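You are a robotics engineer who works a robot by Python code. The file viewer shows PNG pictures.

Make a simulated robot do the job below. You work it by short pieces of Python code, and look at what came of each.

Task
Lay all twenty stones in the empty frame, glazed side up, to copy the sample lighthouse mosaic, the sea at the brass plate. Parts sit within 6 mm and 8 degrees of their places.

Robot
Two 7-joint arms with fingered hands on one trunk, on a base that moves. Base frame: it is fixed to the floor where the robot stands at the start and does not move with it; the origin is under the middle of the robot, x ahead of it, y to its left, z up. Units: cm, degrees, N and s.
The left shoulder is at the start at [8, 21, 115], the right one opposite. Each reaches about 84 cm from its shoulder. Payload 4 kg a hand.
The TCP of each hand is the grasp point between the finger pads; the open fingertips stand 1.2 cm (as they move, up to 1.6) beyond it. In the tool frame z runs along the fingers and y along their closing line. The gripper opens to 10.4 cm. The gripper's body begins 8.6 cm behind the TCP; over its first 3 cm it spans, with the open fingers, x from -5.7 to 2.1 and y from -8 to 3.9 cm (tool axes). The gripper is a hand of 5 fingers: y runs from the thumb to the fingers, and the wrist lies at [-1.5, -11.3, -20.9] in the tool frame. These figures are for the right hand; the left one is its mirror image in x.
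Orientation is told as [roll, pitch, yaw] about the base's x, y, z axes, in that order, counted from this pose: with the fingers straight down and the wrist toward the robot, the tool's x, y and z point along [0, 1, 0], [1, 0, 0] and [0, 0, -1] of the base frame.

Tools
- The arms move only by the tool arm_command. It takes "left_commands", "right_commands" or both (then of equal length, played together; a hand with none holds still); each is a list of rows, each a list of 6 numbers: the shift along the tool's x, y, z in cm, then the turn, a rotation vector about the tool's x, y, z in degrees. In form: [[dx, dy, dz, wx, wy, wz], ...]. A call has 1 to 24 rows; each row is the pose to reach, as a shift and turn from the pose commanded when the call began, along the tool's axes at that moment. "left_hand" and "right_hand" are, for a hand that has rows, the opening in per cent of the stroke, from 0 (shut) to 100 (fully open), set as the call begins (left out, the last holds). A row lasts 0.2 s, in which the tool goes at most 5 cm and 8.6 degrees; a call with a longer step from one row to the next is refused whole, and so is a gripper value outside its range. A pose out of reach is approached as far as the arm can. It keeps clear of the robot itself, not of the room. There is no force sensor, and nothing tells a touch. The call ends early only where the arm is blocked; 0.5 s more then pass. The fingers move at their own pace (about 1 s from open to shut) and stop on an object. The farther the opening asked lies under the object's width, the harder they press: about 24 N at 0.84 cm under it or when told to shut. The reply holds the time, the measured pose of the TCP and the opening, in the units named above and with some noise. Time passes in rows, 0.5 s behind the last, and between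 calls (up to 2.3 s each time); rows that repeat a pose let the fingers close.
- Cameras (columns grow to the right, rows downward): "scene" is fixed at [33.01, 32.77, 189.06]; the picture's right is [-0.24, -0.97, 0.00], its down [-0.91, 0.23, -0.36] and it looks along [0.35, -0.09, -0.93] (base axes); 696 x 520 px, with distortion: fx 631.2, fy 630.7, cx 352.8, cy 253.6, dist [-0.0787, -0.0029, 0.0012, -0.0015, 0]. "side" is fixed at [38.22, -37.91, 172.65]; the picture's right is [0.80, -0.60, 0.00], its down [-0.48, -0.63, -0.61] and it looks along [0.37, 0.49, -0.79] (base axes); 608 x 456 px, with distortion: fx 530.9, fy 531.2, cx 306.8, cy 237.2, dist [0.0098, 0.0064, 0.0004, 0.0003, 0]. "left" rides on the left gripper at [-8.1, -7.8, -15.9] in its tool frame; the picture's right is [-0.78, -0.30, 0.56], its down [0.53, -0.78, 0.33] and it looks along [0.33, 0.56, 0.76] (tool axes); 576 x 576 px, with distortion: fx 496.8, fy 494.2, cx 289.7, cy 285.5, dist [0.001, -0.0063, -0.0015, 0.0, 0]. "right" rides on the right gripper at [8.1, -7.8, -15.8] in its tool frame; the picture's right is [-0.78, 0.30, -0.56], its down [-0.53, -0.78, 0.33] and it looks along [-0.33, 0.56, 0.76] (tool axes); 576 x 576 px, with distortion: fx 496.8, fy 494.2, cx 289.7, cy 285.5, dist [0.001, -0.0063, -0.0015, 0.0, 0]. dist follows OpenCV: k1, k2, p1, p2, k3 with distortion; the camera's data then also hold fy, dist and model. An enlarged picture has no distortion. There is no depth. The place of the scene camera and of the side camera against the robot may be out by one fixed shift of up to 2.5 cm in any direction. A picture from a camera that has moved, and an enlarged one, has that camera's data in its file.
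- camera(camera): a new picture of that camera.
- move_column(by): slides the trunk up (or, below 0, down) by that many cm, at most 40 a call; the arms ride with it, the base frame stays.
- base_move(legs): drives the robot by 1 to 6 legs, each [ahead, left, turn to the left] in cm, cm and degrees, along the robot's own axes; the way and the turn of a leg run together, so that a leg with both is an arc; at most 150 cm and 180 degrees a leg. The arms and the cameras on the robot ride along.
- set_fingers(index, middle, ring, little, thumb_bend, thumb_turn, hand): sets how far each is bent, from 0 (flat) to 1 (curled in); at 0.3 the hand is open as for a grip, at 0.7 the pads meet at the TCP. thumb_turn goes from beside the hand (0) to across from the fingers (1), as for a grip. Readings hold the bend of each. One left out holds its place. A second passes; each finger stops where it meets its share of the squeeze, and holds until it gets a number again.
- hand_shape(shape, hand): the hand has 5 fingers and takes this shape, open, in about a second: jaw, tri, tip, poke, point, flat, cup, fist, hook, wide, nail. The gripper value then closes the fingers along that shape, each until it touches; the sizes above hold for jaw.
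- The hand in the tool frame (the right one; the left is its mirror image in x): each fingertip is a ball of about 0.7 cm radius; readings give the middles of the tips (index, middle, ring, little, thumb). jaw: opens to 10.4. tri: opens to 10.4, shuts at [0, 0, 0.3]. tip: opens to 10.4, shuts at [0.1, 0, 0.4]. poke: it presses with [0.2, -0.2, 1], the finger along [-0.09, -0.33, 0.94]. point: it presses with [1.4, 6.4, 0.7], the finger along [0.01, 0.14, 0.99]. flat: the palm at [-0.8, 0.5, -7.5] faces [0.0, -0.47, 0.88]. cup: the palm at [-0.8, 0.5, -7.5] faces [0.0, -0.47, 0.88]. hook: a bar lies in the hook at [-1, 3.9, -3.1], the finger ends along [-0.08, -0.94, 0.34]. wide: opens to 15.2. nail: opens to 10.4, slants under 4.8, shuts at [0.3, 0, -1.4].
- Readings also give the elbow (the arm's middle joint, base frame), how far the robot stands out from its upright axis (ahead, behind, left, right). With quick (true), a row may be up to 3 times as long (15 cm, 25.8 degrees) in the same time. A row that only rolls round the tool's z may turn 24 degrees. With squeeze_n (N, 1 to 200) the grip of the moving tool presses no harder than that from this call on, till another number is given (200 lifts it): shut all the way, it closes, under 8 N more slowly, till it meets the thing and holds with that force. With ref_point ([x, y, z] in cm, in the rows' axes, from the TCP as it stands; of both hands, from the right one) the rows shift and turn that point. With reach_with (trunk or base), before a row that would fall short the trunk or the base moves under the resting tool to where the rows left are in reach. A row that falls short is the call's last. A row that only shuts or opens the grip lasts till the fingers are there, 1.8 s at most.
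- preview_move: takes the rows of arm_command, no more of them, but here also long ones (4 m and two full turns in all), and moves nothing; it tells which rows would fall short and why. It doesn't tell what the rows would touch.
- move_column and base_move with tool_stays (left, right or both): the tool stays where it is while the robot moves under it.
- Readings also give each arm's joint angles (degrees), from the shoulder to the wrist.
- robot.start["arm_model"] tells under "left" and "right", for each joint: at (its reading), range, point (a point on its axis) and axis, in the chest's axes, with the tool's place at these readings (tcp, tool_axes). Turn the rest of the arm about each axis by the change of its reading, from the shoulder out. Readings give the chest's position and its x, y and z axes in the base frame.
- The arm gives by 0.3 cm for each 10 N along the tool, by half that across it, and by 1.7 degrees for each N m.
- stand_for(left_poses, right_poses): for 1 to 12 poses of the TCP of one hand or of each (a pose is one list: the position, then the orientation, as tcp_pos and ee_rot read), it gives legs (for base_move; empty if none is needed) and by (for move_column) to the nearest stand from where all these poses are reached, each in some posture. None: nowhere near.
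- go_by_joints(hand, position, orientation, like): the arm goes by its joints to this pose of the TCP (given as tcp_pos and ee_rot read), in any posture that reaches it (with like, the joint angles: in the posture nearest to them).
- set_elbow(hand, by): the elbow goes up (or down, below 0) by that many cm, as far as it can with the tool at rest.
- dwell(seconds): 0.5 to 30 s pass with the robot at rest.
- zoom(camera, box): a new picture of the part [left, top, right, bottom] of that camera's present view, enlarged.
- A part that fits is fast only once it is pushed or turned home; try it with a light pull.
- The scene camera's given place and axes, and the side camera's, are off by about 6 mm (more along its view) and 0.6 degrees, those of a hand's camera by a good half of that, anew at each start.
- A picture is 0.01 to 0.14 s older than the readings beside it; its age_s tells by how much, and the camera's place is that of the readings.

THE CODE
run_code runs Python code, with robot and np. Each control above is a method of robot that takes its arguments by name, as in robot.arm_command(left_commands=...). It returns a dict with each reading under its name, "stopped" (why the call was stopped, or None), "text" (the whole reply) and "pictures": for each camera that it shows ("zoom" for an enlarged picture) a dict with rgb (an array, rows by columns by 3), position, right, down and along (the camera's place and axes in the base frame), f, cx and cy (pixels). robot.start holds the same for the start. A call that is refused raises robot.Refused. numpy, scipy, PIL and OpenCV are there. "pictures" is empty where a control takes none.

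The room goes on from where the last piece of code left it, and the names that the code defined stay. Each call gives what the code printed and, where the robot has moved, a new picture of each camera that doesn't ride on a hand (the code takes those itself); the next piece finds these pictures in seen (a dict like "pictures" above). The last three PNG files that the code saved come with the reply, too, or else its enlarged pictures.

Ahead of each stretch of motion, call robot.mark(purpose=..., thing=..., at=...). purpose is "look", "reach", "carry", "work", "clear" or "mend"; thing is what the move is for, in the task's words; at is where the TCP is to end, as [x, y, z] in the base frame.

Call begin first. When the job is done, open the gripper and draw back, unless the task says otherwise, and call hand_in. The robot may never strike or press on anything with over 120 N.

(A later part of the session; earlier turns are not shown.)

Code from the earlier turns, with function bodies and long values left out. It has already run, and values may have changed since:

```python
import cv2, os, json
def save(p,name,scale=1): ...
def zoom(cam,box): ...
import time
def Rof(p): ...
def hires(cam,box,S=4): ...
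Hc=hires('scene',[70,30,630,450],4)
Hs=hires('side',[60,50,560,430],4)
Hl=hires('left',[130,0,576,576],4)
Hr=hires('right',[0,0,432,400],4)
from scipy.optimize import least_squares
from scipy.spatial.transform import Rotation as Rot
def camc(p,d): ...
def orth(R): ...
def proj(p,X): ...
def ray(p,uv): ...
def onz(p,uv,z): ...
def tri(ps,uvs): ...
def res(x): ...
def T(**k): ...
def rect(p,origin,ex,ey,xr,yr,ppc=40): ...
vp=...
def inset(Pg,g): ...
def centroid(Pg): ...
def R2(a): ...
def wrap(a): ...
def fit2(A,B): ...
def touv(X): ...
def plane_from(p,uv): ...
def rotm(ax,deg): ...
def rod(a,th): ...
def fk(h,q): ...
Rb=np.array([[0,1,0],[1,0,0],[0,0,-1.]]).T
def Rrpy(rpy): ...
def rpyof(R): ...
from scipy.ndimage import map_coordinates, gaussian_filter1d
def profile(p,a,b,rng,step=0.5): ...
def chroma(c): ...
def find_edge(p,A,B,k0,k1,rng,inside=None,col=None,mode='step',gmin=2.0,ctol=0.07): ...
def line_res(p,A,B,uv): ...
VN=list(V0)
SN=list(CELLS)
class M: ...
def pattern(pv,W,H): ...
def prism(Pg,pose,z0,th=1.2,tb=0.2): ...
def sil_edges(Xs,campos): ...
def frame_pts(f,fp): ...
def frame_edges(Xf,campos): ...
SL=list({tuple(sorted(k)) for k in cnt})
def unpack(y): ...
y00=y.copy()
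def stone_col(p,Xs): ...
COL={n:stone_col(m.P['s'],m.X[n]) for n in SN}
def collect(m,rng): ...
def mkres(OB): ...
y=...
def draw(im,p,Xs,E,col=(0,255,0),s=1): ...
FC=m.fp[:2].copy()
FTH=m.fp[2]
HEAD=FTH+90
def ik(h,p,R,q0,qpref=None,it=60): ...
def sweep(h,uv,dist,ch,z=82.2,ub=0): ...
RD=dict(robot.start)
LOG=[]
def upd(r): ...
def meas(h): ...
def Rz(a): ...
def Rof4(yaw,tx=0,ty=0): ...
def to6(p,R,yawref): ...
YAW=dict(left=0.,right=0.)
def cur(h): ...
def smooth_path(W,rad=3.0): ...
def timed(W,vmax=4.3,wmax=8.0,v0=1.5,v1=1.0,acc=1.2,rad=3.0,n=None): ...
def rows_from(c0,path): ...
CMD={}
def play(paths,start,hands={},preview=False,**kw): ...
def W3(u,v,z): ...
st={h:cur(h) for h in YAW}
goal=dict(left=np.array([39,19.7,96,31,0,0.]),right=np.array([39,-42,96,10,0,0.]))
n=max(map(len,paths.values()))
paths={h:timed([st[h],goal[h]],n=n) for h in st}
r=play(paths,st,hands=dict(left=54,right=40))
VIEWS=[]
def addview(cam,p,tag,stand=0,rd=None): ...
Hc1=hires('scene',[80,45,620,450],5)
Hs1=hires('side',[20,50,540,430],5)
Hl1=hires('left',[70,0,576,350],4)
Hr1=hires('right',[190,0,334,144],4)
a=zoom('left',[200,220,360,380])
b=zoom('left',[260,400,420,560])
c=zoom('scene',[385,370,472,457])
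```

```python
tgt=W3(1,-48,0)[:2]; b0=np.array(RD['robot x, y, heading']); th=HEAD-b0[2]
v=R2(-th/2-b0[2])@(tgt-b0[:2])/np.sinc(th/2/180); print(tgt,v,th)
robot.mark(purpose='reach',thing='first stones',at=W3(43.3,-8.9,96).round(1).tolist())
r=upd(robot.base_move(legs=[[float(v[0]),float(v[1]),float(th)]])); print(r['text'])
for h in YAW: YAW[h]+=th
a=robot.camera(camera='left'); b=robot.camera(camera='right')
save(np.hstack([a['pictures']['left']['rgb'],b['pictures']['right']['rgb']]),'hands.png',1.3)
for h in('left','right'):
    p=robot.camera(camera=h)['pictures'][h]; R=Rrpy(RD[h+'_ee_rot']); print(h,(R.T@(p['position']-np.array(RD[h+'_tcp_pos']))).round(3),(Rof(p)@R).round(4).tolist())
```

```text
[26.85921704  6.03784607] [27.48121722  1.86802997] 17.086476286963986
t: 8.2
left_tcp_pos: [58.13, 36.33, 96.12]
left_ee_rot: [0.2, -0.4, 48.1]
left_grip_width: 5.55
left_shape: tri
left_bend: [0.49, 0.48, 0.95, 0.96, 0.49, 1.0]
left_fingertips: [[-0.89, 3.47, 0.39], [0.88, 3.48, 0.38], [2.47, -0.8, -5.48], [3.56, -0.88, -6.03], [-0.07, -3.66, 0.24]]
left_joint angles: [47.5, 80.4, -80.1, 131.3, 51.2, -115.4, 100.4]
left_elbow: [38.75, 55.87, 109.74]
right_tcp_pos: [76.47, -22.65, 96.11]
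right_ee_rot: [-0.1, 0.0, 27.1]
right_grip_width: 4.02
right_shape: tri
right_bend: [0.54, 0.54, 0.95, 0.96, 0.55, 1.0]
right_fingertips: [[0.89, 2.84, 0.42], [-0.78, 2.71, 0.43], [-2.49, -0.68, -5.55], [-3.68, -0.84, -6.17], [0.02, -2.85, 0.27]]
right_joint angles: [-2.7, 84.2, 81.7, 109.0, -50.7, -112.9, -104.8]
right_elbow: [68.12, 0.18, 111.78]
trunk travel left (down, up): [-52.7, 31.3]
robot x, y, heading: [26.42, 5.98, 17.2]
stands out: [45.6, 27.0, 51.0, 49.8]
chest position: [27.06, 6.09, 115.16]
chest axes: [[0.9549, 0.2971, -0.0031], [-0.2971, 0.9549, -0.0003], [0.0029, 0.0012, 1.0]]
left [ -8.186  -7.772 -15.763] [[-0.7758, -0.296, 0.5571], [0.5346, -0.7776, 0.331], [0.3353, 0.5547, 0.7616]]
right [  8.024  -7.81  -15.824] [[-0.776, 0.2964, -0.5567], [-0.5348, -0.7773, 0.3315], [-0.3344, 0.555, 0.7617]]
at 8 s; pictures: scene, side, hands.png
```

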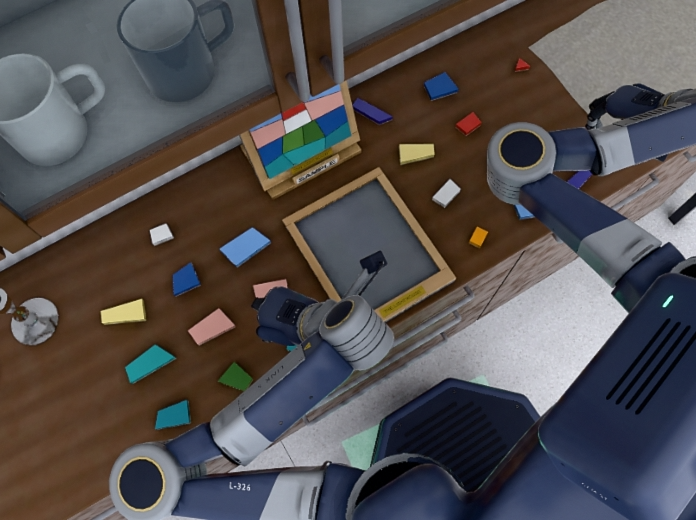

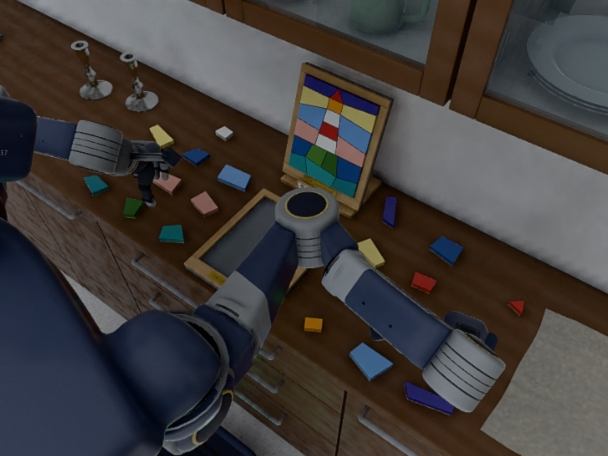

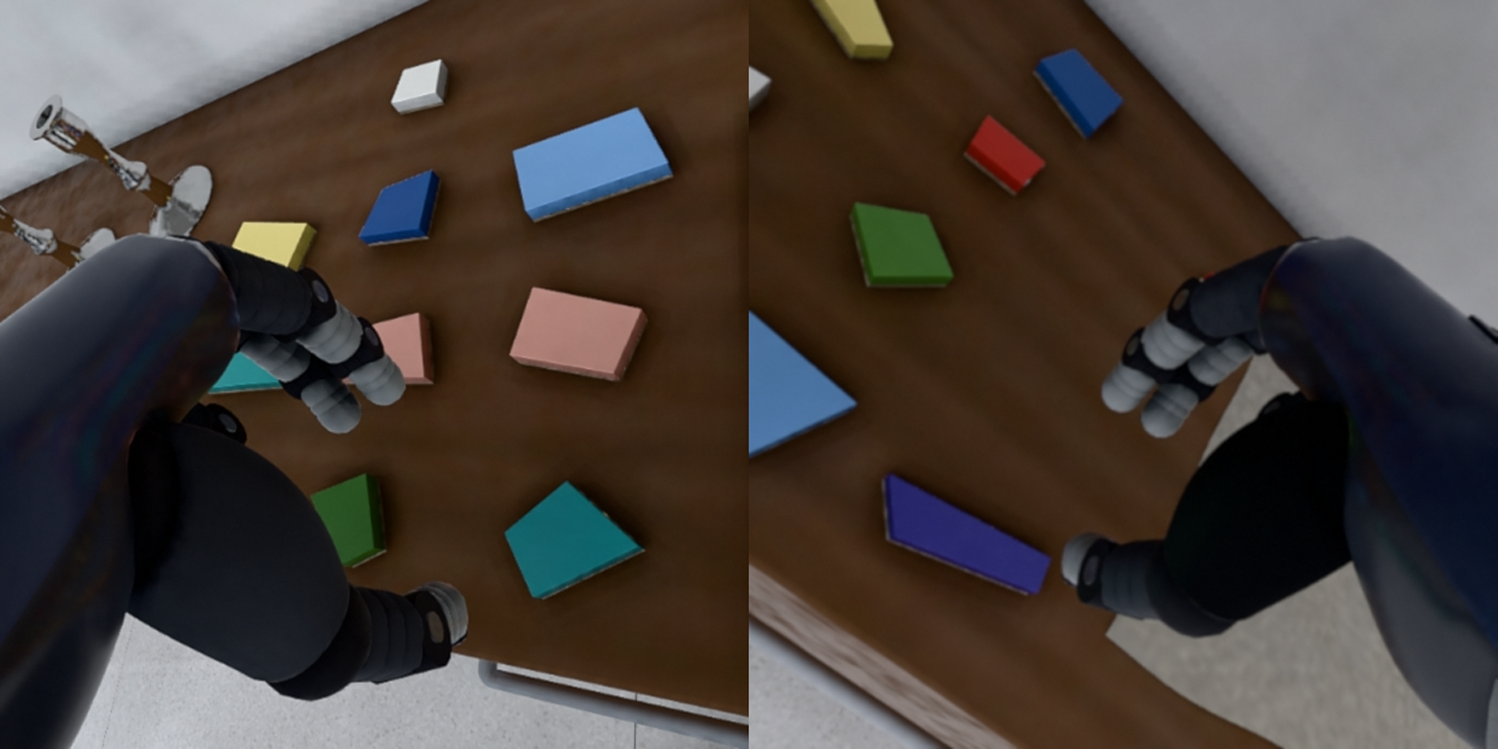

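```python
Hl2=hires('left',[150,20,540,480],4); addview('left',Hl2,'l2',1)
Hr2=hires('right',[0,0,320,480],4); addview('right',Hr2,'r2',1)
print(Hl2['position'],Hr2['position'],Hr1['position'])
CN=['scene','side','left','right']
# tool frame as told by the camera's pose: nominal mount (mean of readings)
def mount_stats():
    out={}
    for h in('left','right'):
        A=[];B=[]
        for v in VIEWS:
            if v['cam']==h:
                R=Rrpy(v['rd'][h+'_ee_rot']); A.append(R.T@(v['p']['position']-np.array(v['rd'][h+'_tcp_pos']))); B.append(Rof(v['p'])@R)
        out[h]=(np.mean(A,0),orth(np.mean(B,0)))
    return out
MNT=mount_stats(); print(MNT)
def tool_of(h,p):
    R=orth(Rof(p).T@MNT[h][1]); return np.array(p['position'])-R@MNT[h][0],R
def corr_cam(cam,p,d,extra=None,stand=None):
    q=dict(p); pos=np.array(p['position'],float); Rc=orth(Rof(p))
    if cam in('left','right'):
        Rt=Rc.T@MNT[cam][1]; pos=pos+Rt@d[:3]; Rc=Rc@Rot.from_rotvec(np.radians(Rt@d[3:6])).as_matrix().T
        if extra is not None:
            pos=pos+extra[:3]; Rc=Rc@Rot.from_rotvec(np.radians(extra[3:6])).as_matrix().T
        if stand is not None:
            Rs=Rz(stand[2]); c=np.array([26.4,6,0]); pos=Rs@(pos-c)+c+np.r_[stand[:2],0]; Rc=Rc@Rs.T
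    else:
        pos=pos+d[:3]; Rc=Rc@Rot.from_rotvec(np.radians(d[3:6])).as_matrix().T
    q['position']=pos; q['right'],q['down'],q['along']=Rc; q['f']=p['f']*(1+d[6]/100)
    return q
class BA:
    def __init__(s,y):
        s.g=y[27:].copy(); s.d=np.zeros((4,7)); s.d[:2,:6]=y[:12].reshape(2,6); s.sh=y[24:27].copy(); s.st=np.zeros(3); s.ex={}
    def pack(s,vs): return np.r_[s.d.ravel(),s.sh,s.st,s.g,np.concatenate([s.ex.get(v['tag'],np.zeros(6)) for v in vs])]
    def split(s,z,vs):
        ng=len(s.g); return z[:28].reshape(4,7),z[28:31],z[31:34],z[34:34+ng],{v['tag']:z[34+ng+6*i:40+ng+6*i] for i,v in enumerate(vs)}
    def cam(s,v,d=None,sh=None,st=None,ex=None):
        if d is None: d,sh,st,ex=s.d,s.sh,s.st,s.ex
        i=CN.index(v['cam']); dd=d[i]+(np.r_[sh,0,0,0,0] if i<2 else 0)
        return corr_cam(v['cam'],v['p'],dd,ex.get(v['tag']),st if v['stand'] else None)
    def geo(s,g=None): return unpack(np.r_[np.zeros(27),s.g if g is None else g])
ba=BA(y)
def collect_view(m,p,rng,cam,skip=(),sample=True):
    OB=[]
    for n in SN:
        if n in skip: continue
        Xs=m.X[n]
        if ((Xs-p['position'])@p['along']).min()<3: continue
        for i,j,kind in sil_edges(Xs,p['position']):
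            L=np.linalg.norm(Xs[i]-Xs[j]); ns=max(2,int(L/1.5)); ks=np.linspace(0.1,0.9,ns+1)
            for a,b in zip(ks,ks[1:]):
                if kind=='bot' and n[:3] in('whi',): continue
                e=find_edge(p,Xs[i],Xs[j],a,b,rng,Xs.mean(0),COL[n],ctol=0.11,gmin=3)
                if e: OB.append((n,i,j,e[0],1.0 if kind=='top' else 0.3))
    Xs=m.X['frame']
    if ((Xs-p['position'])@p['along']).min()>3:
      for i,j in frame_edges(Xs,p['position']):
        ks=np.linspace(0.03,0.97,11)
        for a,b in zip(ks,ks[1:]):
            e=find_edge(p,Xs[i],Xs[j],a,b,rng,gmin=5)
            if e: OB.append(('frame',i,j,e[0],0.7))
    if sample:
        Xs=m.X['sample']; c=cam[0] if cam!='scene' else 'c'
        for va,vb in SL:
            i,j=VN.index(va),VN.index(vb)
            for a,b in((0.12,0.5),(0.5,0.88)):
                e=find_edge(p,Xs[i],Xs[j],a,b,min(rng,5),mode='dark',gmin=0.7)
                if e and not(c=='c' and min(vp[va][1],vp[vb][1])<480): OB.append(('sample',i,j,e[0],0.7))
        k=len(VN)
        for i,j in {'s':[(k,k+1),(k+3,k)],'l':[(k,k+1),(k+1,k+2)],'c':[(k,k+1)]}[c]:
            ks=np.linspace(0.03,0.97,9)
            for a,b in zip(ks,ks[1:]):
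                e=find_edge(p,Xs[i],Xs[j],a,b,rng,gmin=4)
                if e: OB.append(('sample',i,j,e[0],0.7))
    return OB
def obs_arrays(m,OB):
    off=dict(zip(m.X,np.cumsum([0]+[len(v) for v in m.X.values()])))
    return np.array([[off[o[0]]+o[1],off[o[0]]+o[2]] for o in OB]),np.array([o[3] for o in OB]),np.array([o[4] for o in OB])
def localize(v,rngs=(40,15,6,3)):
    m=ba.geo(); XX=np.vstack(list(m.X.values())); e=np.zeros(6)
    for rng in rngs:
        p=ba.cam(v,ba.d,ba.sh,ba.st,{v['tag']:e}); OB=collect_view(m,p,rng,v['cam'],skip=v['moved'],sample=False); I,UV,Wt=obs_arrays(m,OB)
        f=lambda e:np.r_[line_res(ba.cam(v,ba.d,ba.sh,ba.st,{v['tag']:e}),XX[I[:,0]],XX[I[:,1]],UV)*Wt/max(0.7,rng/8),e/0.7]
        e=least_squares(f,e,loss='cauchy').x
    print(v['tag'],len(OB),e.round(2),np.median(np.abs(f(e)[:-6]))*0.7); return e
for v in VIEWS:
    if v['cam'] in('left','right') and v['tag']!='r1': ba.ex[v['tag']]=localize(v)
```

```text
[ 59.    24.96 111.8 ] [ 65.85 -19.04 111.92] [ 29.87 -35.53 111.85]
{'left': (array([ -8.09412583,  -7.81815736, -15.91642765]), array([[-0.77484658, -0.29659535,  0.55825082],
       [ 0.53577742, -0.77680005,  0.33094446],
       [ 0.33549268,  0.55552936,  0.76080995]])), 'right': (array([  8.07598443,  -7.90436161, -15.87088853]), array([[-0.77644202,  0.295845  , -0.55642926],
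       [-0.53432863, -0.77718201,  0.33238688],
       [-0.33411181,  0.55539522,  0.76151523]]))}
l0 114 [ 0.25  0.02 -0.94  0.18 -0.31  0.01] 0.08178788677829374
r0 92 [-0.72 -0.02  0.3   0.15  0.07 -0.17] 0.08536543341241377
l1 96 [ 0.26  0.26 -0.84  0.22  0.01 -0.01] 0.08095357470816467
l2 59 [-0.29  0.16 -0.73  0.4   0.11 -0.1 ] 0.31021235694364435
r2 41 [-0.92  0.01  0.31  0.17  0.13 -0.21] 0.19645613234394685
at 8 s; pictures: 205_zoom.png, 206_zoom.png, 207_zoom.png
```

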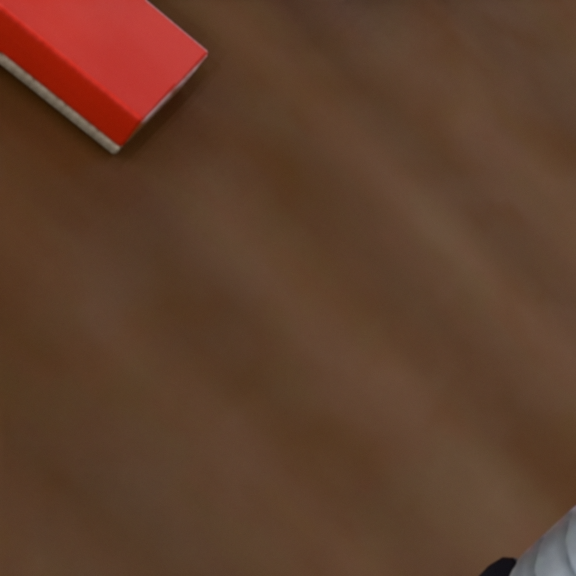

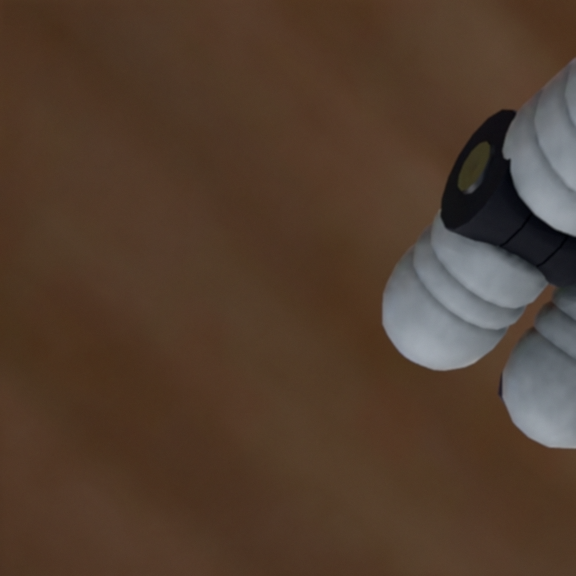

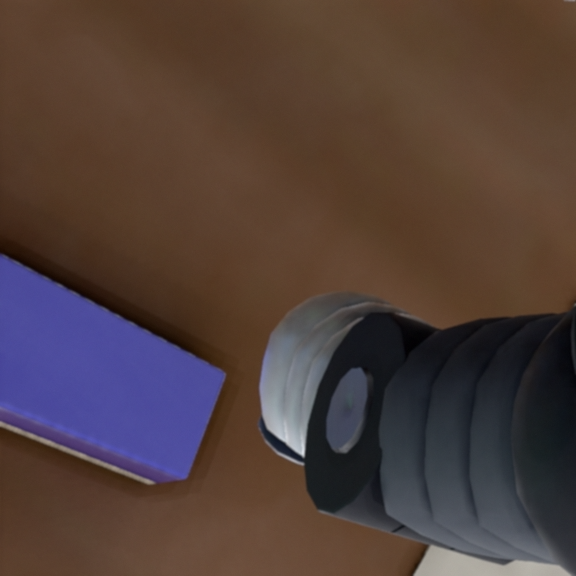

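```python
from scipy.sparse import lil_matrix
g00=y00[27:].copy()
EXS=np.array([0.03,0.03,0.03,0.04,0.04,0.04])
TIPOBS=[]
def run_ba(vs,rng=3,nfev=30,show=True,recollect=True,fs=0.15):
    m=ba.geo()
    for v in vs:
        if recollect or 'ob' not in v:
            v['ob']=obs_arrays(m,collect_view(m,ba.cam(v),rng,v['cam'],skip=v['moved'],sample=v['tag'] in('c0','s0','l0','c1','s1')))
    def r(z,parts=False):
        d,sh,st,g,ex=ba.split(z,vs); m=ba.geo(g); XX=np.vstack(list(m.X.values())); out=[]
        for v in vs:
            I,UV,Wt=v['ob']; e=line_res(ba.cam(v,d,sh,st,ex),XX[I[:,0]],XX[I[:,1]],UV)*Wt/0.5
            out.append(np.sign(e)*np.sqrt(2.25*np.log1p(e*e/2.25)))
        if parts: return out
        for h,q,X,uv,w in TIPOBS:
            pc=corr_cam(h,q,d[CN.index(h)]); out.append((proj(pc,X)[0]-uv)*w)
        for i in range(4):
            s=1 if i<2 else 0.6; out+=[d[i,:3]/(0.6*s),d[i,3:6]/(0.5*s),d[i,6:]/fs]
        out+=[sh/1.5,st/np.array([0.3,0.3,0.2]),(g[82:]-g00[82:])/0.2,(g[:16]-g00[:16])/1.0]
        out+=[ex[v['tag']]/EXS for v in vs]
        return np.concatenate(out)
    z=ba.pack(vs); sol=least_squares(r,z,x_scale='jac',max_nfev=nfev,method='lm' if 0 else 'trf')
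    ba.d,ba.sh,ba.st,ba.g,ex=ba.split(sol.x,vs); ba.ex.update(ex)
    sd=np.sqrt(np.diag(np.linalg.pinv(sol.jac.T@sol.jac)))
    if show:
        np.set_printoptions(suppress=True,linewidth=150)
        print('cost',sol.cost,sol.nfev); print(ba.d.round(2),ba.sh.round(2),ba.st.round(2)); print('sd',sd[14:28].round(2),sd[34].round(2)); print(ba.g[:16].round(3))
        for v,o in zip(vs,r(sol.x,True)): print(v['tag'],len(o),(np.median(np.abs(o))*0.5).round(2),ex[v['tag']].round(3))
vs=[v for v in VIEWS if v['tag']!='r1']
t0=time.time(); run_ba(vs,4); run_ba(vs,3); print(time.time()-t0)
def tips_world(h,v):
    p,R=tool_of(h,v['p']); return p+np.array(v['rd'][h+'_fingertips'])@R.T
tiles=[]
for v in VIEWS:
    if v['tag'] in('l0','r0','l2','r2'):
        h=v['cam']; pc=corr_cam(h,v['p'],ba.d[CN.index(h)]); X=tips_world(h,v); im=v['p']['rgb'].copy()
        for q,col in((v['p'],(255,0,0)),(pc,(0,255,0))):
            uv=proj(q,X)
            for k in(0,1,4): cv2.circle(im,tuple(uv[k].round().astype(int).tolist()),int(0.7*q['f']/np.linalg.norm(X[k]-q['position'])),col,1,cv2.LINE_AA)
        c=uv[:2].mean(0).astype(int); im=cv2.copyMakeBorder(im,300,300,300,300,0); tiles.append(im[c[1]+100:c[1]+500,c[0]+100:c[0]+500]); print(v['tag'],c-200)
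        c=uv[4].astype(int).clip(0,np.array(v['p']['rgb'].shape[1::-1])); tiles.append(im[c[1]+100:c[1]+500,c[0]+100:c[0]+500]); print(v['tag'],c-200)
save(np.vstack([np.hstack(tiles[0::2]),np.hstack(tiles[1::2])]),'tips.png')
```

```text
cost 263.1714071676874 16
[[-0.3  -0.04  0.76  0.92  0.48  0.03 -0.04]
 [ 0.31 -0.04 -0.73 -0.04 -0.1   0.03 -0.04]
 [ 0.17  0.26  0.51 -0.23  0.23  0.15  0.05]
 [-0.02 -0.62 -0.59  0.1   0.13  0.34 -0.23]] [ 0.06 -0.5   0.18] [-0.19  0.07 -0.06]
sd [0.09 0.09 0.23 0.03 0.03 0.09 0.08 0.1  0.1  0.23 0.04 0.05 0.09 0.11] 0.24
[ 80.324   1.239   0.108  17.969  22.04    0.998  18.152  22.153   1.582   1.578   2.583  81.459  82.142  72.761  21.188 -73.062]
c0 289 0.1 [ 0.  0.  0. -0. -0. -0.]
s0 327 0.14 [ 0.  0. -0.  0. -0.  0.]
l0 199 0.17 [ 0.012  0.01   0.018 -0.027 -0.088  0.023]
r0 93 0.1 [-0.025 -0.019  0.031 -0.01  -0.    -0.01 ]
c1 288 0.09 [-0. -0.  0.  0.  0.  0.]
s1 354 0.1 [-0.  0. -0.  0. -0. -0.]
l1 97 0.07 [ 0.014  0.008 -0.064 -0.09   0.071  0.001]
l2 61 0.14 [-0.011 -0.025  0.042  0.065  0.039 -0.026]
r2 40 0.08 [ 0.01   0.026 -0.027  0.01   0.007  0.004]
cost 226.75264788993462 10
[[-0.3  -0.03  0.74  0.91  0.48  0.04 -0.05]
 [ 0.31 -0.05 -0.71 -0.05 -0.1   0.03 -0.02]
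 [ 0.17  0.25  0.52 -0.23  0.22  0.15  0.05]
 [-0.02 -0.62 -0.59  0.11  0.12  0.34 -0.22]] [ 0.06 -0.5   0.2 ] [-0.19  0.08 -0.06]
sd [0.09 0.09 0.23 0.03 0.03 0.09 0.08 0.1  0.1  0.23 0.04 0.05 0.09 0.11] 0.24
[ 80.318   1.231   0.098  17.942  22.011   1.     18.157  22.159   1.582   1.578   2.584  81.448  82.131  72.761  21.189 -73.058]
c0 287 0.1 [ 0.  0. -0.  0. -0. -0.]
s0 325 0.13 [ 0.  0.  0. -0.  0.  0.]
l0 201 0.18 [ 0.012  0.01   0.021 -0.028 -0.09   0.022]
r0 93 0.09 [-0.025 -0.019  0.03  -0.006 -0.005 -0.006]
c1 290 0.08 [-0. -0. -0. -0.  0. -0.]
s1 345 0.08 [-0.  0. -0.  0. -0. -0.]
l1 96 0.08 [ 0.014  0.008 -0.065 -0.091  0.071 -0.001]
l2 60 0.12 [-0.011 -0.026  0.041  0.065  0.041 -0.023]
r2 42 0.07 [ 0.009  0.027 -0.026  0.004  0.01   0.   ]
57.72914695739746
l0 [313 874]
l0 [ 718 1994]
r0 [1074  837]
r0 [ 700 1400]
l2 [311 952]
l2 [ 547 1624]
r2 [ 973 1033]
r2 [ 814 1514]
at 8 s; pictures: tips.png
```

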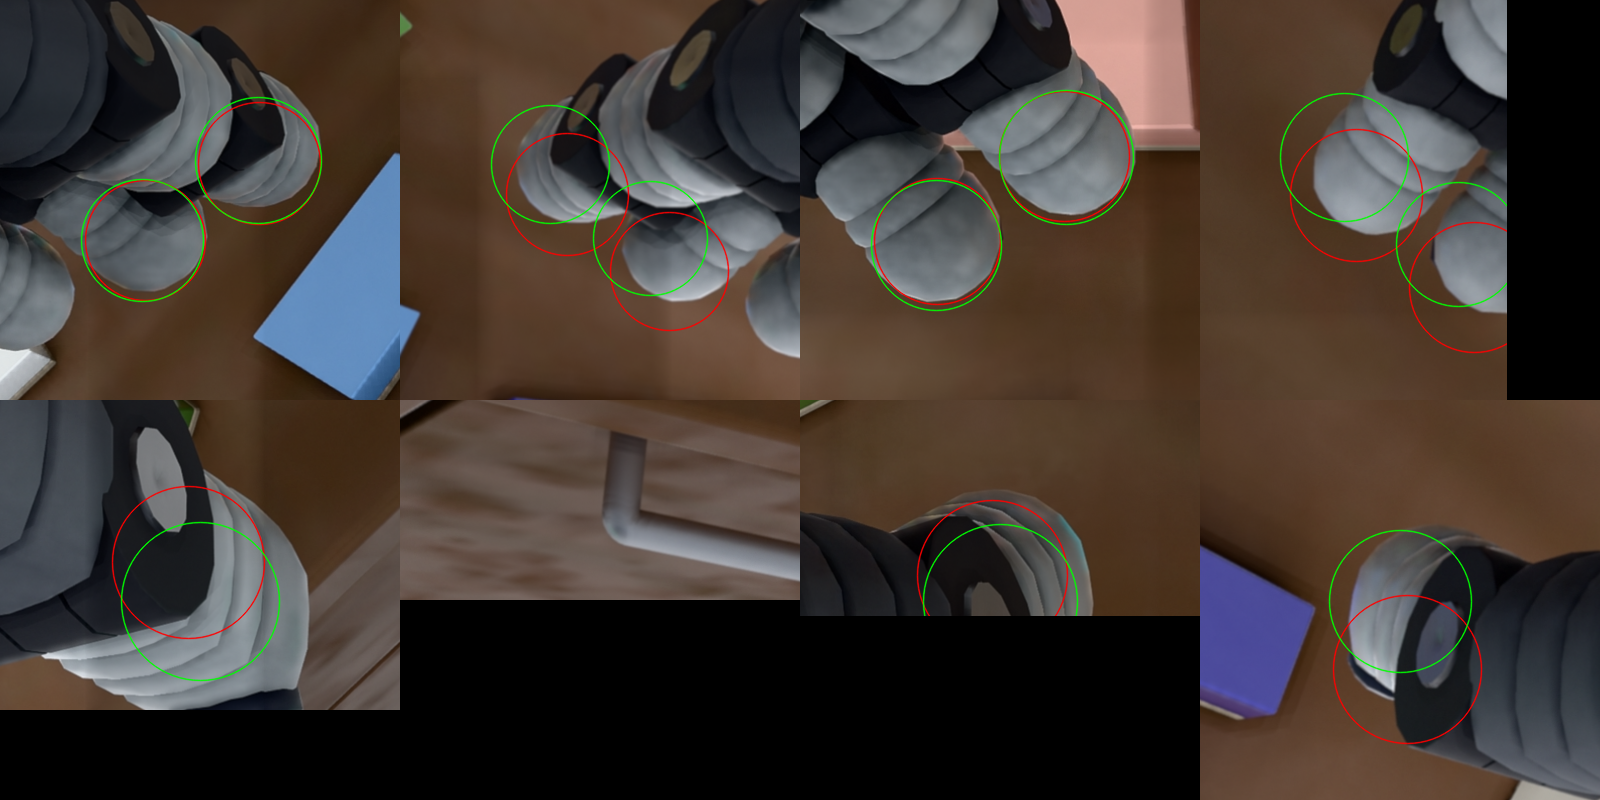

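```python
def fit_tip(p,c0,r0,a0,a1):
    c=np.array(c0,float); r=r0
    for it in range(4):
        Pp=[]
        for a in np.radians(np.linspace(a0,a1,40)):
            nn=np.array([np.cos(a),np.sin(a)]); t=np.array([-nn[1],nn[0]]); mid=c+nn*r
            o=profile(p,mid-t*2,mid+t*2,14 if it<2 else 8)
            if o is None: continue
            s,pr,n2=o; g=np.linalg.norm(gaussian_filter1d(pr,2,axis=0,order=1),axis=1); Pp.append(mid+n2*s[g.argmax()])
        Pp=np.array(Pp); z=least_squares(lambda z:np.r_[np.linalg.norm(Pp-z[:2],axis=1)-z[2]],np.r_[c,r],loss='soft_l1').x; c,r=z[:2],z[2]
    return c,r,Pp
Hl2b=hires('left',[190,220,370,520],4); Hr2b=hires('right',[210,220,390,520],4)
tiles=[]; TP=[]
for h,p,rd,guess in(('left',Hl2b,RD,[(0,(583-160,1107-800),(-20,140)),(1,(446-160,1192-800),(-10,160))]),('right',Hr2b,RD,[(0,(1143-840,1213-880),(40,200)),(1,(1268-840,1290-880),(20,190))]),
                    ('left',Hl,robot.start,[(1,(459,1108),(-10,150))]),('right',Hr,robot.start,[(1,(1351,1083),(30,190))])):
    pt,R=tool_of(h,p); X=pt+np.array(rd[h+'_fingertips'])@R.T; im=p['rgb'].copy()
    for k,c0,(a0,a1) in guess:
        c,r,Pp=fit_tip(p,c0,58,a0,a1); dist=np.linalg.norm(X[k]-p['position']); print(h,k,c.round(1),round(r,1),'radius cm',round(r*dist/p['f'],3),'nominal',proj(p,X[k]).round(1))
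        cv2.circle(im,tuple((c*16).astype(int).tolist()),int(r*16),(0,255,0),1,cv2.LINE_AA,4); TP.append((h,p,k,X[k],R,c,r))
    c=c.astype(int); tiles.append(cv2.copyMakeBorder(im,300,300,300,300,0)[c[1]+70:c[1]+470,c[0]+100:c[0]+500])
save(np.hstack(tiles),'tips.png'); save(np.hstack([Hl2b['rgb'],Hr2b['rgb']]),'b1.png')
```

```text
left 0 [419.1 300.2] 66.3 radius cm 0.704 nominal [[415.1 308. ]]
left 1 [284.  385.8] 67.4 radius cm 0.738 nominal [[288.2 392.6]]
right 0 [308.9 323.7] 63.2 radius cm 0.661 nominal [[289.4 348.5]]
right 1 [430.9 401.5] 64.2 radius cm 0.69 nominal [[407.1 439.6]]
left 1 [ 456.  1101.7] 63.6 radius cm 0.74 nominal [[ 458.2 1113.9]]
right 1 [1355.4 1078.8] 59.3 radius cm 0.695 nominal [[1343.3 1107.6]]
at 8 s; pictures: tips.png, b1.png
```

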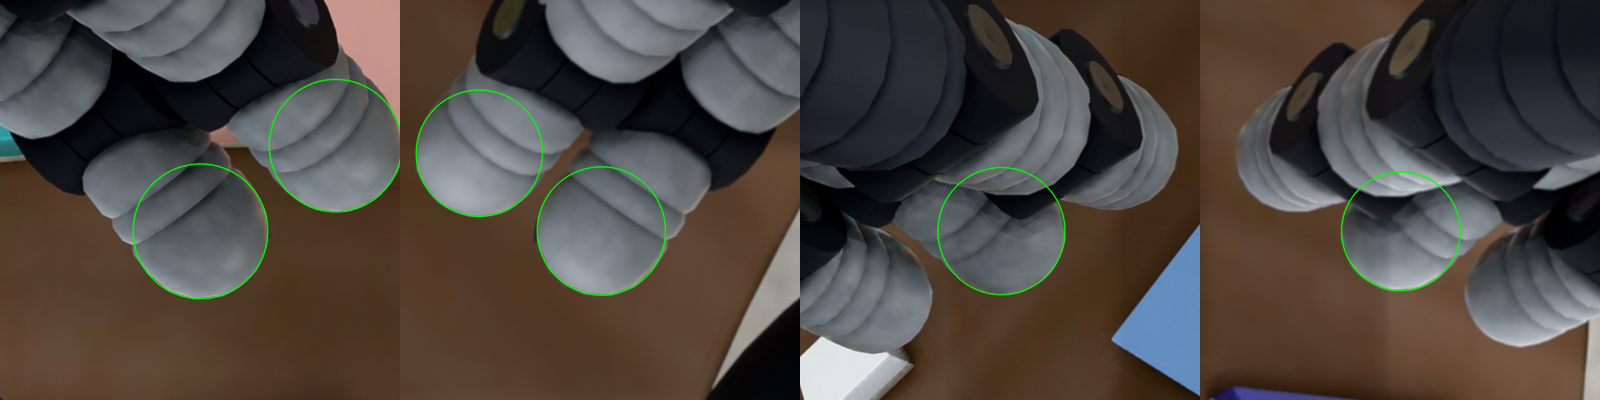

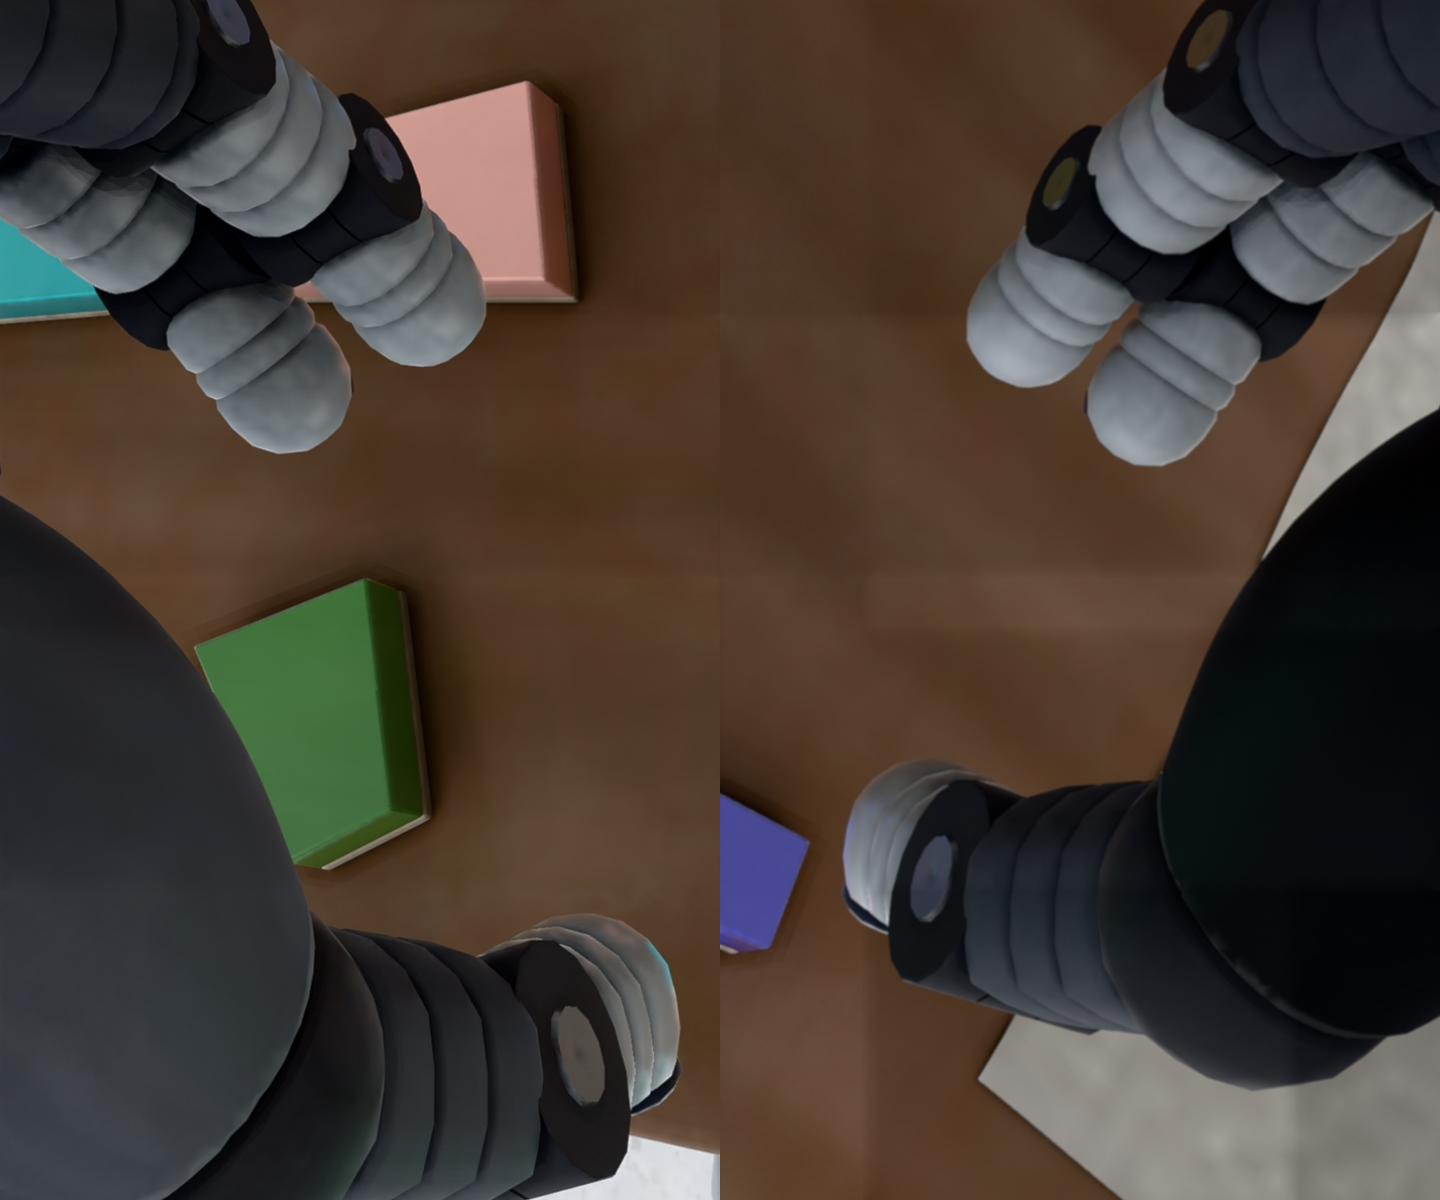

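```python
TIPOBS=[(h,p,X,c,1/4.) for h,p,k,X,R,c,r in TP]
run_ba(vs,3,recollect=False)
for h,p,k,X,R,c,r in TP:
    pc=corr_cam(h,p,ba.d[CN.index(h)]); print(h,k,(proj(pc,X)[0]-c).round(1),round(r*np.linalg.norm(X-pc['position'])/pc['f'],3))
m=ba.geo(); print('table',m.zt,'floor',m.f[5],'rim',m.f[6])
```

```text
cost 235.60749010660624 9
[[-0.28 -0.03  0.72  0.91  0.49  0.02 -0.04]
 [ 0.3  -0.01 -0.74 -0.04 -0.1   0.02 -0.01]
 [ 0.37  0.35  0.81 -0.22  0.22  0.17  0.05]
 [ 0.24 -0.57 -0.28  0.11  0.12  0.35 -0.22]] [ 0.11 -0.28 -0.13] [-0.08  0.08 -0.07]
sd [0.04 0.04 0.06 0.03 0.03 0.06 0.08 0.04 0.05 0.06 0.04 0.04 0.06 0.1 ] 0.08
[ 80.04    1.23    0.099  17.929  21.994   0.999  18.141  22.137   1.582   1.577   2.583  81.168  81.85   72.783  21.399 -73.078]
c0 287 0.1 [-0.  0. -0. -0.  0.  0.]
s0 325 0.13 [ 0. -0.  0.  0.  0.  0.]
l0 201 0.19 [-0.03   0.026  0.016 -0.026 -0.077  0.023]
r0 93 0.1 [-0.026 -0.039  0.028 -0.019 -0.002 -0.017]
c1 290 0.08 [ 0.  0.  0.  0.  0. -0.]
s1 345 0.08 [-0. -0.  0. -0.  0.  0.]
l1 96 0.09 [ 0.057  0.012 -0.061 -0.093  0.06  -0.009]
l2 60 0.14 [-0.007 -0.023  0.037  0.069  0.04  -0.02 ]
r2 42 0.08 [ 0.006  0.023 -0.019  0.003  0.007  0.003]
left 0 [-0.7 -2.2] 0.672
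left 1 [2.1 1.5] 0.706
right 0 [ 1.7 -7.3] 0.682
right 1 [-6.2  3.3] 0.711
left 1 [-2.6  1.2] 0.71
right 1 [0.5 1.5] 0.715
table 80.0400588043447 floor 81.16819444948246 rim 81.85029462993846
at 8 s; pictures: none, as the robot has not moved
```

```python
for v in VIEWS: v['stand']=1-v['stand']   # the present stand is the reference from now on
ba.st=-ba.st
run_ba(vs,3,recollect=False,show=False); m=ba.geo(); print(ba.st.round(2),ba.g[:16].round(3))
print({k:v.round(2).tolist() for k,v in m.V.items()})
FC=m.fp[:2].copy(); FTH=m.fp[2]; HEAD=FTH+90
def edges_of(Pg):
    E=np.roll(Pg,-1,0)-Pg; L=np.linalg.norm(E,axis=1); T_=E/L[:,None]; return T_,np.c_[T_[:,1],-T_[:,0]],L
RF,RT=0.72,0.85
def plan_grip(n,dirdeg,shift=0.0,skew=0.0):
    """fingers on the edge whose outward normal is nearest dirdeg (0 = up, 90 = left). Returns tcp in stone coords, rel yaw, width"""
    Pg=m.poly[n]; T_,Nn,L=edges_of(Pg); want=R2(dirdeg)@np.array([0,1.])
    e=np.argmax(Nn@want); yv=R2(skew)@Nn[e]; xv=np.array([-yv[1],yv[0]])
    o=np.argmin(Nn@yv); a,b=sorted([Pg[e]@xv,Pg[(e+1)%len(Pg)]@xv]); c,d_=sorted([Pg[o]@xv,Pg[(o+1)%len(Pg)]@xv])
    off=RT*(Nn[o]@xv)
    s=np.clip(shift,max(a+1.15,c+0.5+off),min(b-1.15,d_-0.5+off))
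    yf=(Nn[e]@Pg[e]+RF-s*(Nn[e]@xv))/(Nn[e]@yv)-RF; yt=(Nn[o]@Pg[o]+RT-s*(Nn[o]@xv))/(Nn[o]@yv)+RT
    return dict(c=s*xv+yv*(yf+yt)/2,rel=np.degrees(np.arctan2(yv[1],yv[0]))-90,w=yf-yt,wedge=np.degrees(np.arccos(-Nn[o]@Nn[e])),s=s,marg=(round(a,1),round(b,1)))
for n in SN:
    if n=='redT': continue
    print(n,round(wrap(m.pose[n][2]-FTH)),[ (dd,round(g['rel']),round(g['w'],1),round(g['wedge']),round(g['s'],1)) for dd in(0,90,180,-90) for g in [plan_grip(n,dd)]])
def snap(h): return robot.camera(camera=h)['pictures'][h]
def actual(h,p=None):
    c=to6(*tool_of(h,p or snap(h)),YAW[h]); return c
for h in YAW: CMD[h]=actual(h); print(h,CMD[h].round(2),cur(h).round(2))
```

```text
[ 0.08 -0.08  0.07] [ 80.041   1.23    0.099  17.929  21.994   0.999  18.14   22.137   1.582   1.577   2.583  81.169  81.851  72.849  21.374 -73.013]
{'O00': [-8.96, -11.0], 'O10': [8.96, -11.0], 'O11': [8.96, 11.0], 'O01': [-8.96, 11.0], 'b1': [-3.5, -11.0], 'b2': [3.0, -11.0], 'l1': [-8.96, -7.63], 'l2': [-8.96, -3.04], 'l3': [-8.96, 1.17], 'l4': [-8.96, 4.46], 'l5': [-8.96, 8.54], 'r1': [8.96, -7.01], 'r2': [8.96, -3.02], 'r3': [8.96, 0.22], 'r4': [8.96, 5.02], 'r5': [8.96, 9.03], 'ap': [-0.57, 11.0], 'g1': [-5.0, -6.83], 'g2': [-0.6, -7.41], 'g3': [3.78, -8.0], 'h1': [-3.8, -3.02], 'h2': [0.2, -3.02], 'h3': [2.79, -3.01], 't0l': [-3.2, -3.03], 't0r': [2.2, -3.02], 't1l': [-2.86, -0.0], 't1r': [1.84, -0.01], 't2l': [-2.54, 2.93], 't2r': [1.54, 2.98], 't3l': [-2.2, 5.99], 't3r': [1.2, 6.0], 't4l': [-2.2, 8.36], 't4r': [1.17, 8.43], 'sl': [-2.78, 0.58], 'sr': [1.69, 1.51]}
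teaL 31 [(0, 11, np.float64(3.8), 11, np.float64(0.0)), (90, 90, np.float64(4.8), 20, np.float64(0.0)), (180, -180, np.float64(3.8), 11, np.float64(0.0)), (-90, -70, np.float64(4.8), 20, np.float64(0.0))]
teaM -172 [(0, -8, np.float64(3.5), 8, np.float64(0.0)), (90, -250, np.float64(8.5), 35, np.float64(-0.4)), (180, -180, np.float64(3.5), 8, np.float64(0.0)), (-90, -105, np.float64(8.2), 35, np.float64(0.1))]
teaR -20 [(0, 11, np.float64(3.4), 11, np.float64(0.0)), (90, 75, np.float64(5.5), 15, np.float64(0.2)), (180, -180, np.float64(3.4), 11, np.float64(0.0)), (-90, -90, np.float64(5.4), 15, np.float64(0.0))]
bluL 175 [(0, 0, np.float64(4.1), 11, np.float64(0.0)), (90, 90, np.float64(4.5), 17, np.float64(0.0)), (180, -169, np.float64(4.1), 11, np.float64(0.0)), (-90, -107, np.float64(4.5), 17, np.float64(0.0))]
grnL -30 [(0, 0, np.float64(4.1), 8, np.float64(0.0)), (90, 73, np.float64(4.1), 7, np.float64(0.0)), (180, -188, np.float64(4.1), 8, np.float64(0.0)), (-90, -100, np.float64(4.1), 7, np.float64(0.0))]
grnD -152 [(0, 0, np.float64(4.6), 8, np.float64(0.0)), (90, 80, np.float64(3.6), 22, np.float64(0.0)), (180, -188, np.float64(4.6), 8, np.float64(0.0)), (-90, -79, np.float64(3.6), 22, np.float64(0.0))]
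bluR 169 [(0, 0, np.float64(4.5), 11, np.float64(0.0)), (90, -259, np.float64(5.7), 11, np.float64(0.0)), (180, -169, np.float64(4.5), 11, np.float64(0.0)), (-90, -90, np.float64(5.7), 11, np.float64(0.0))]
pnkL -15 [(0, -5, np.float64(3.8), 6, np.float64(0.0)), (90, 90, np.float64(5.9), 7, np.float64(0.0)), (180, -180, np.float64(3.8), 6, np.float64(0.0)), (-90, -97, np.float64(5.9), 7, np.float64(0.0))]
pnkR -173 [(0, -10, np.float64(3.8), 10, np.float64(0.0)), (90, -264, np.float64(6.9), 6, np.float64(0.0)), (180, -180, np.float64(3.8), 10, np.float64(0.0)), (-90, -90, np.float64(6.9), 6, np.float64(0.0))]
whiB -163 [(0, 0, np.float64(2.9), 0, np.float64(0.0)), (90, 83, np.float64(5.0), 13, np.float64(0.0)), (180, -180, np.float64(2.9), 0, np.float64(0.0)), (-90, -83, np.float64(5.0), 13, np.float64(0.0))]
redQ -173 [(0, 1, np.float64(2.9), 1, np.float64(0.0)), (90, 84, np.float64(4.3), 12, np.float64(0.0)), (180, -180, np.float64(2.9), 1, np.float64(0.0)), (-90, -84, np.float64(4.3), 12, np.float64(0.0))]
whiS -8 [(0, 0, np.float64(2.9), 0, np.float64(0.0)), (90, 84, np.float64(3.7), 13, np.float64(0.0)), (180, -179, np.float64(2.9), 0, np.float64(0.0)), (-90, -84, np.float64(3.7), 13, np.float64(0.0))]
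skyL -15 [(0, 13, np.float64(4.4), 18, np.float64(0.0)), (90, 90, np.float64(6.4), 6, np.float64(0.0)), (180, -185, np.float64(4.4), 18, np.float64(0.0)), (-90, -96, np.float64(6.4), 6, np.float64(0.0))]
skyR -165 [(0, -7, np.float64(4.5), 3, np.float64(0.0)), (90, -264, np.float64(7.4), 6, np.float64(0.0)), (180, -190, np.float64(4.5), 3, np.float64(0.0)), (-90, -90, np.float64(7.4), 6, np.float64(0.0))]
oran -150 [(0, 1, np.float64(2.3), 1, np.float64(0.0)), (90, 90, np.float64(3.3), 1, np.float64(0.0)), (180, -180, np.float64(2.3), 1, np.float64(0.0)), (-90, -89, np.float64(3.3), 1, np.float64(0.0))]
yelL -29 [(0, -2, np.float64(3.2), 14, np.float64(0.0)), (90, 90, np.float64(6.7), 0, np.float64(0.0)), (180, -167, np.float64(3.2), 14, np.float64(0.0)), (-90, -90, np.float64(6.7), 0, np.float64(0.4))]
yelR -18 [(0, 4, np.float64(3.2), 12, np.float64(0.0)), (90, -269, np.float64(7.7), 1, np.float64(-0.1)), (180, -187, np.float64(3.2), 12, np.float64(0.0)), (-90, -90, np.float64(7.7), 1, np.float64(0.0))]
purL -64 [(0, 0, np.float64(2.5), 2, np.float64(0.0)), (90, 90, np.float64(7.7), 32, np.float64(0.0)), (180, -182, np.float64(2.5), 2, np.float64(0.0)), (-90, -122, np.float64(6.6), 32, np.float64(-1.9))]
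purR 10 [(0, 0, np.float64(2.2), 4, np.float64(0.0)), (90, -236, np.float64(10.3), 34, np.float64(-1.8)), (180, -176, np.float64(2.2), 4, np.float64(0.0)), (-90, -90, np.float64(8.8), 34, np.float64(-0.1))]
left [58.22 36.28 95.95 48.17 -0.36  0.14] [58.13 36.33 96.12 48.1  -0.4   0.2 ]
right [ 76.57 -22.66  96.06  27.11   0.04  -0.14] [ 76.47 -22.65  96.11  27.1   -0.    -0.1 ]
at 8 s; pictures: none, as the robot has not moved
```

```python
ZG=1.35
GR={}
def grasp_pose(n,h,dz=0.0,yawref=None):
    g=GR[n]; ps=POSE[n]; xy=ps[:2]+R2(ps[2])@g['c']; yaw=ps[2]+90+g['rel']
    ref=HEAD+g.get('pickyaw',0) if yawref is None else yawref
    return np.r_[xy,m.zt+g.get('zg',ZG)+dz,ref+wrap(yaw-ref),0,0]
POSE={n:m.pose[n].copy() for n in SN}
def pct(w): return float(np.clip(w/0.1025,0,100))
GR['purR']=plan_grip('purR',0); GR['teaL']=plan_grip('teaL',0)
ERR={h:np.zeros(6) for h in YAW}
def go(goals,hands={},preview=False,hold=0,**kw):
    """goals: hand -> list of waypoints (actual poses wanted)"""
    tk={k:kw.pop(k) for k in list(kw) if k in('vmax','wmax','v0','v1','acc','rad')}
    st={h:CMD[h].copy() for h in goals}
    Ws={h:[st[h]]+[np.array(w,float)-ERR[h] for w in goals[h]] for h in goals}
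    n=max(len(timed(W,**tk)) for W in Ws.values()); sync=kw.pop('sync',True)
    paths={h:timed(W,n=n if sync else None,**tk) for h,W in Ws.items()}
    if hold: paths={h:np.vstack([p]+[p[-1:]]*hold) for h,p in paths.items()}
    if preview: return play(paths,st,preview=True)
    r=play(paths,st,hands,**kw)
    for h in goals:
        a=actual(h); ERR[h]=a-CMD[h]; print(h,'n',n,'off goal',(a-goals[h][-1]).round(2),'err',ERR[h].round(2),'w',RD[h+'_grip_width'],'q',RD[h+'_joint angles'],'elb',touv([RD[h+'_elbow']])[0].round(0))
    return r
def mark(p,t,w): robot.mark(purpose=p,thing=t,at=[round(float(a),1) for a in w[:3]])
gr=grasp_pose('purR','right',2.6); gl=grasp_pose('teaL','left',2.6); print(gr,gl)
print(go(dict(right=[gr],left=[gl]),preview=True))
mark('reach','purple stone and teal stone',gr)
r=go(dict(right=[gr],left=[gl]))
print(RD['chest position'])
Hl3=hires('left',[100,0,576,520],3); addview('left',Hl3,'l3',0)
Hr3=hires('right',[0,0,476,520],3); addview('right',Hr3,'r3',0)
def overlay(v,p=None,names=None,s=0.6):
    p=p or ba.cam(v); im=cv2.resize(p['rgb'],None,fx=s,fy=s,interpolation=cv2.INTER_AREA)
    for n in names or SN:
        Xs=m.X[n]
        if ((Xs-p['position'])@p['along']).min()>3: draw(im,p,Xs,sil_edges(Xs,p['position']),s=s)
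    return im
save(np.hstack([overlay(VIEWS[-2]),overlay(VIEWS[-1])]),'ov.png')
```

```text
[ 76.96455658 -23.129845    83.99079489  27.10930847   0.           0.        ] [58.75787528 36.86043688 83.99079489 59.27883353  0.          0.        ]
every row is in reach
left fingertips at the last pose, as now bent (base frame): [[61.2, 39.5, 83.7], [59.6, 40.4, 83.7], [56.1, 37.6, 89.6], [55.1, 38.1, 90.2], [56.8, 33.8, 83.8]]
right fingertips at the last pose, as now bent (base frame): [[79.0, -21.1, 83.5], [79.7, -22.6, 83.5], [77.4, -25.7, 89.4], [77.9, -26.8, 90.1], [74.3, -24.5, 83.6]]
right n 6 off goal [-0.02 -0.07 -0.05 -0.05 -0.09 -0.09] err [-0.02 -0.07 -0.05 -0.05 -0.09 -0.09] w 4.02 q [-2.4, 77.8, 102.7, 104.3, -41.1, -96.9, -114.9] elb [ 19. -11. 109.]
left n 6 off goal [-0.04  0.01  0.02 -0.29 -0.38 -0.06] err [-0.04  0.01  0.02 -0.29 -0.38 -0.06] w 5.53 q [44.1, 80.9, -111.7, 123.0, 39.7, -99.3, 125.6] elb [-42. -21. 111.]
[27.01, 5.96, 114.9]
at 10 s; pictures: scene, side, ov.png
```

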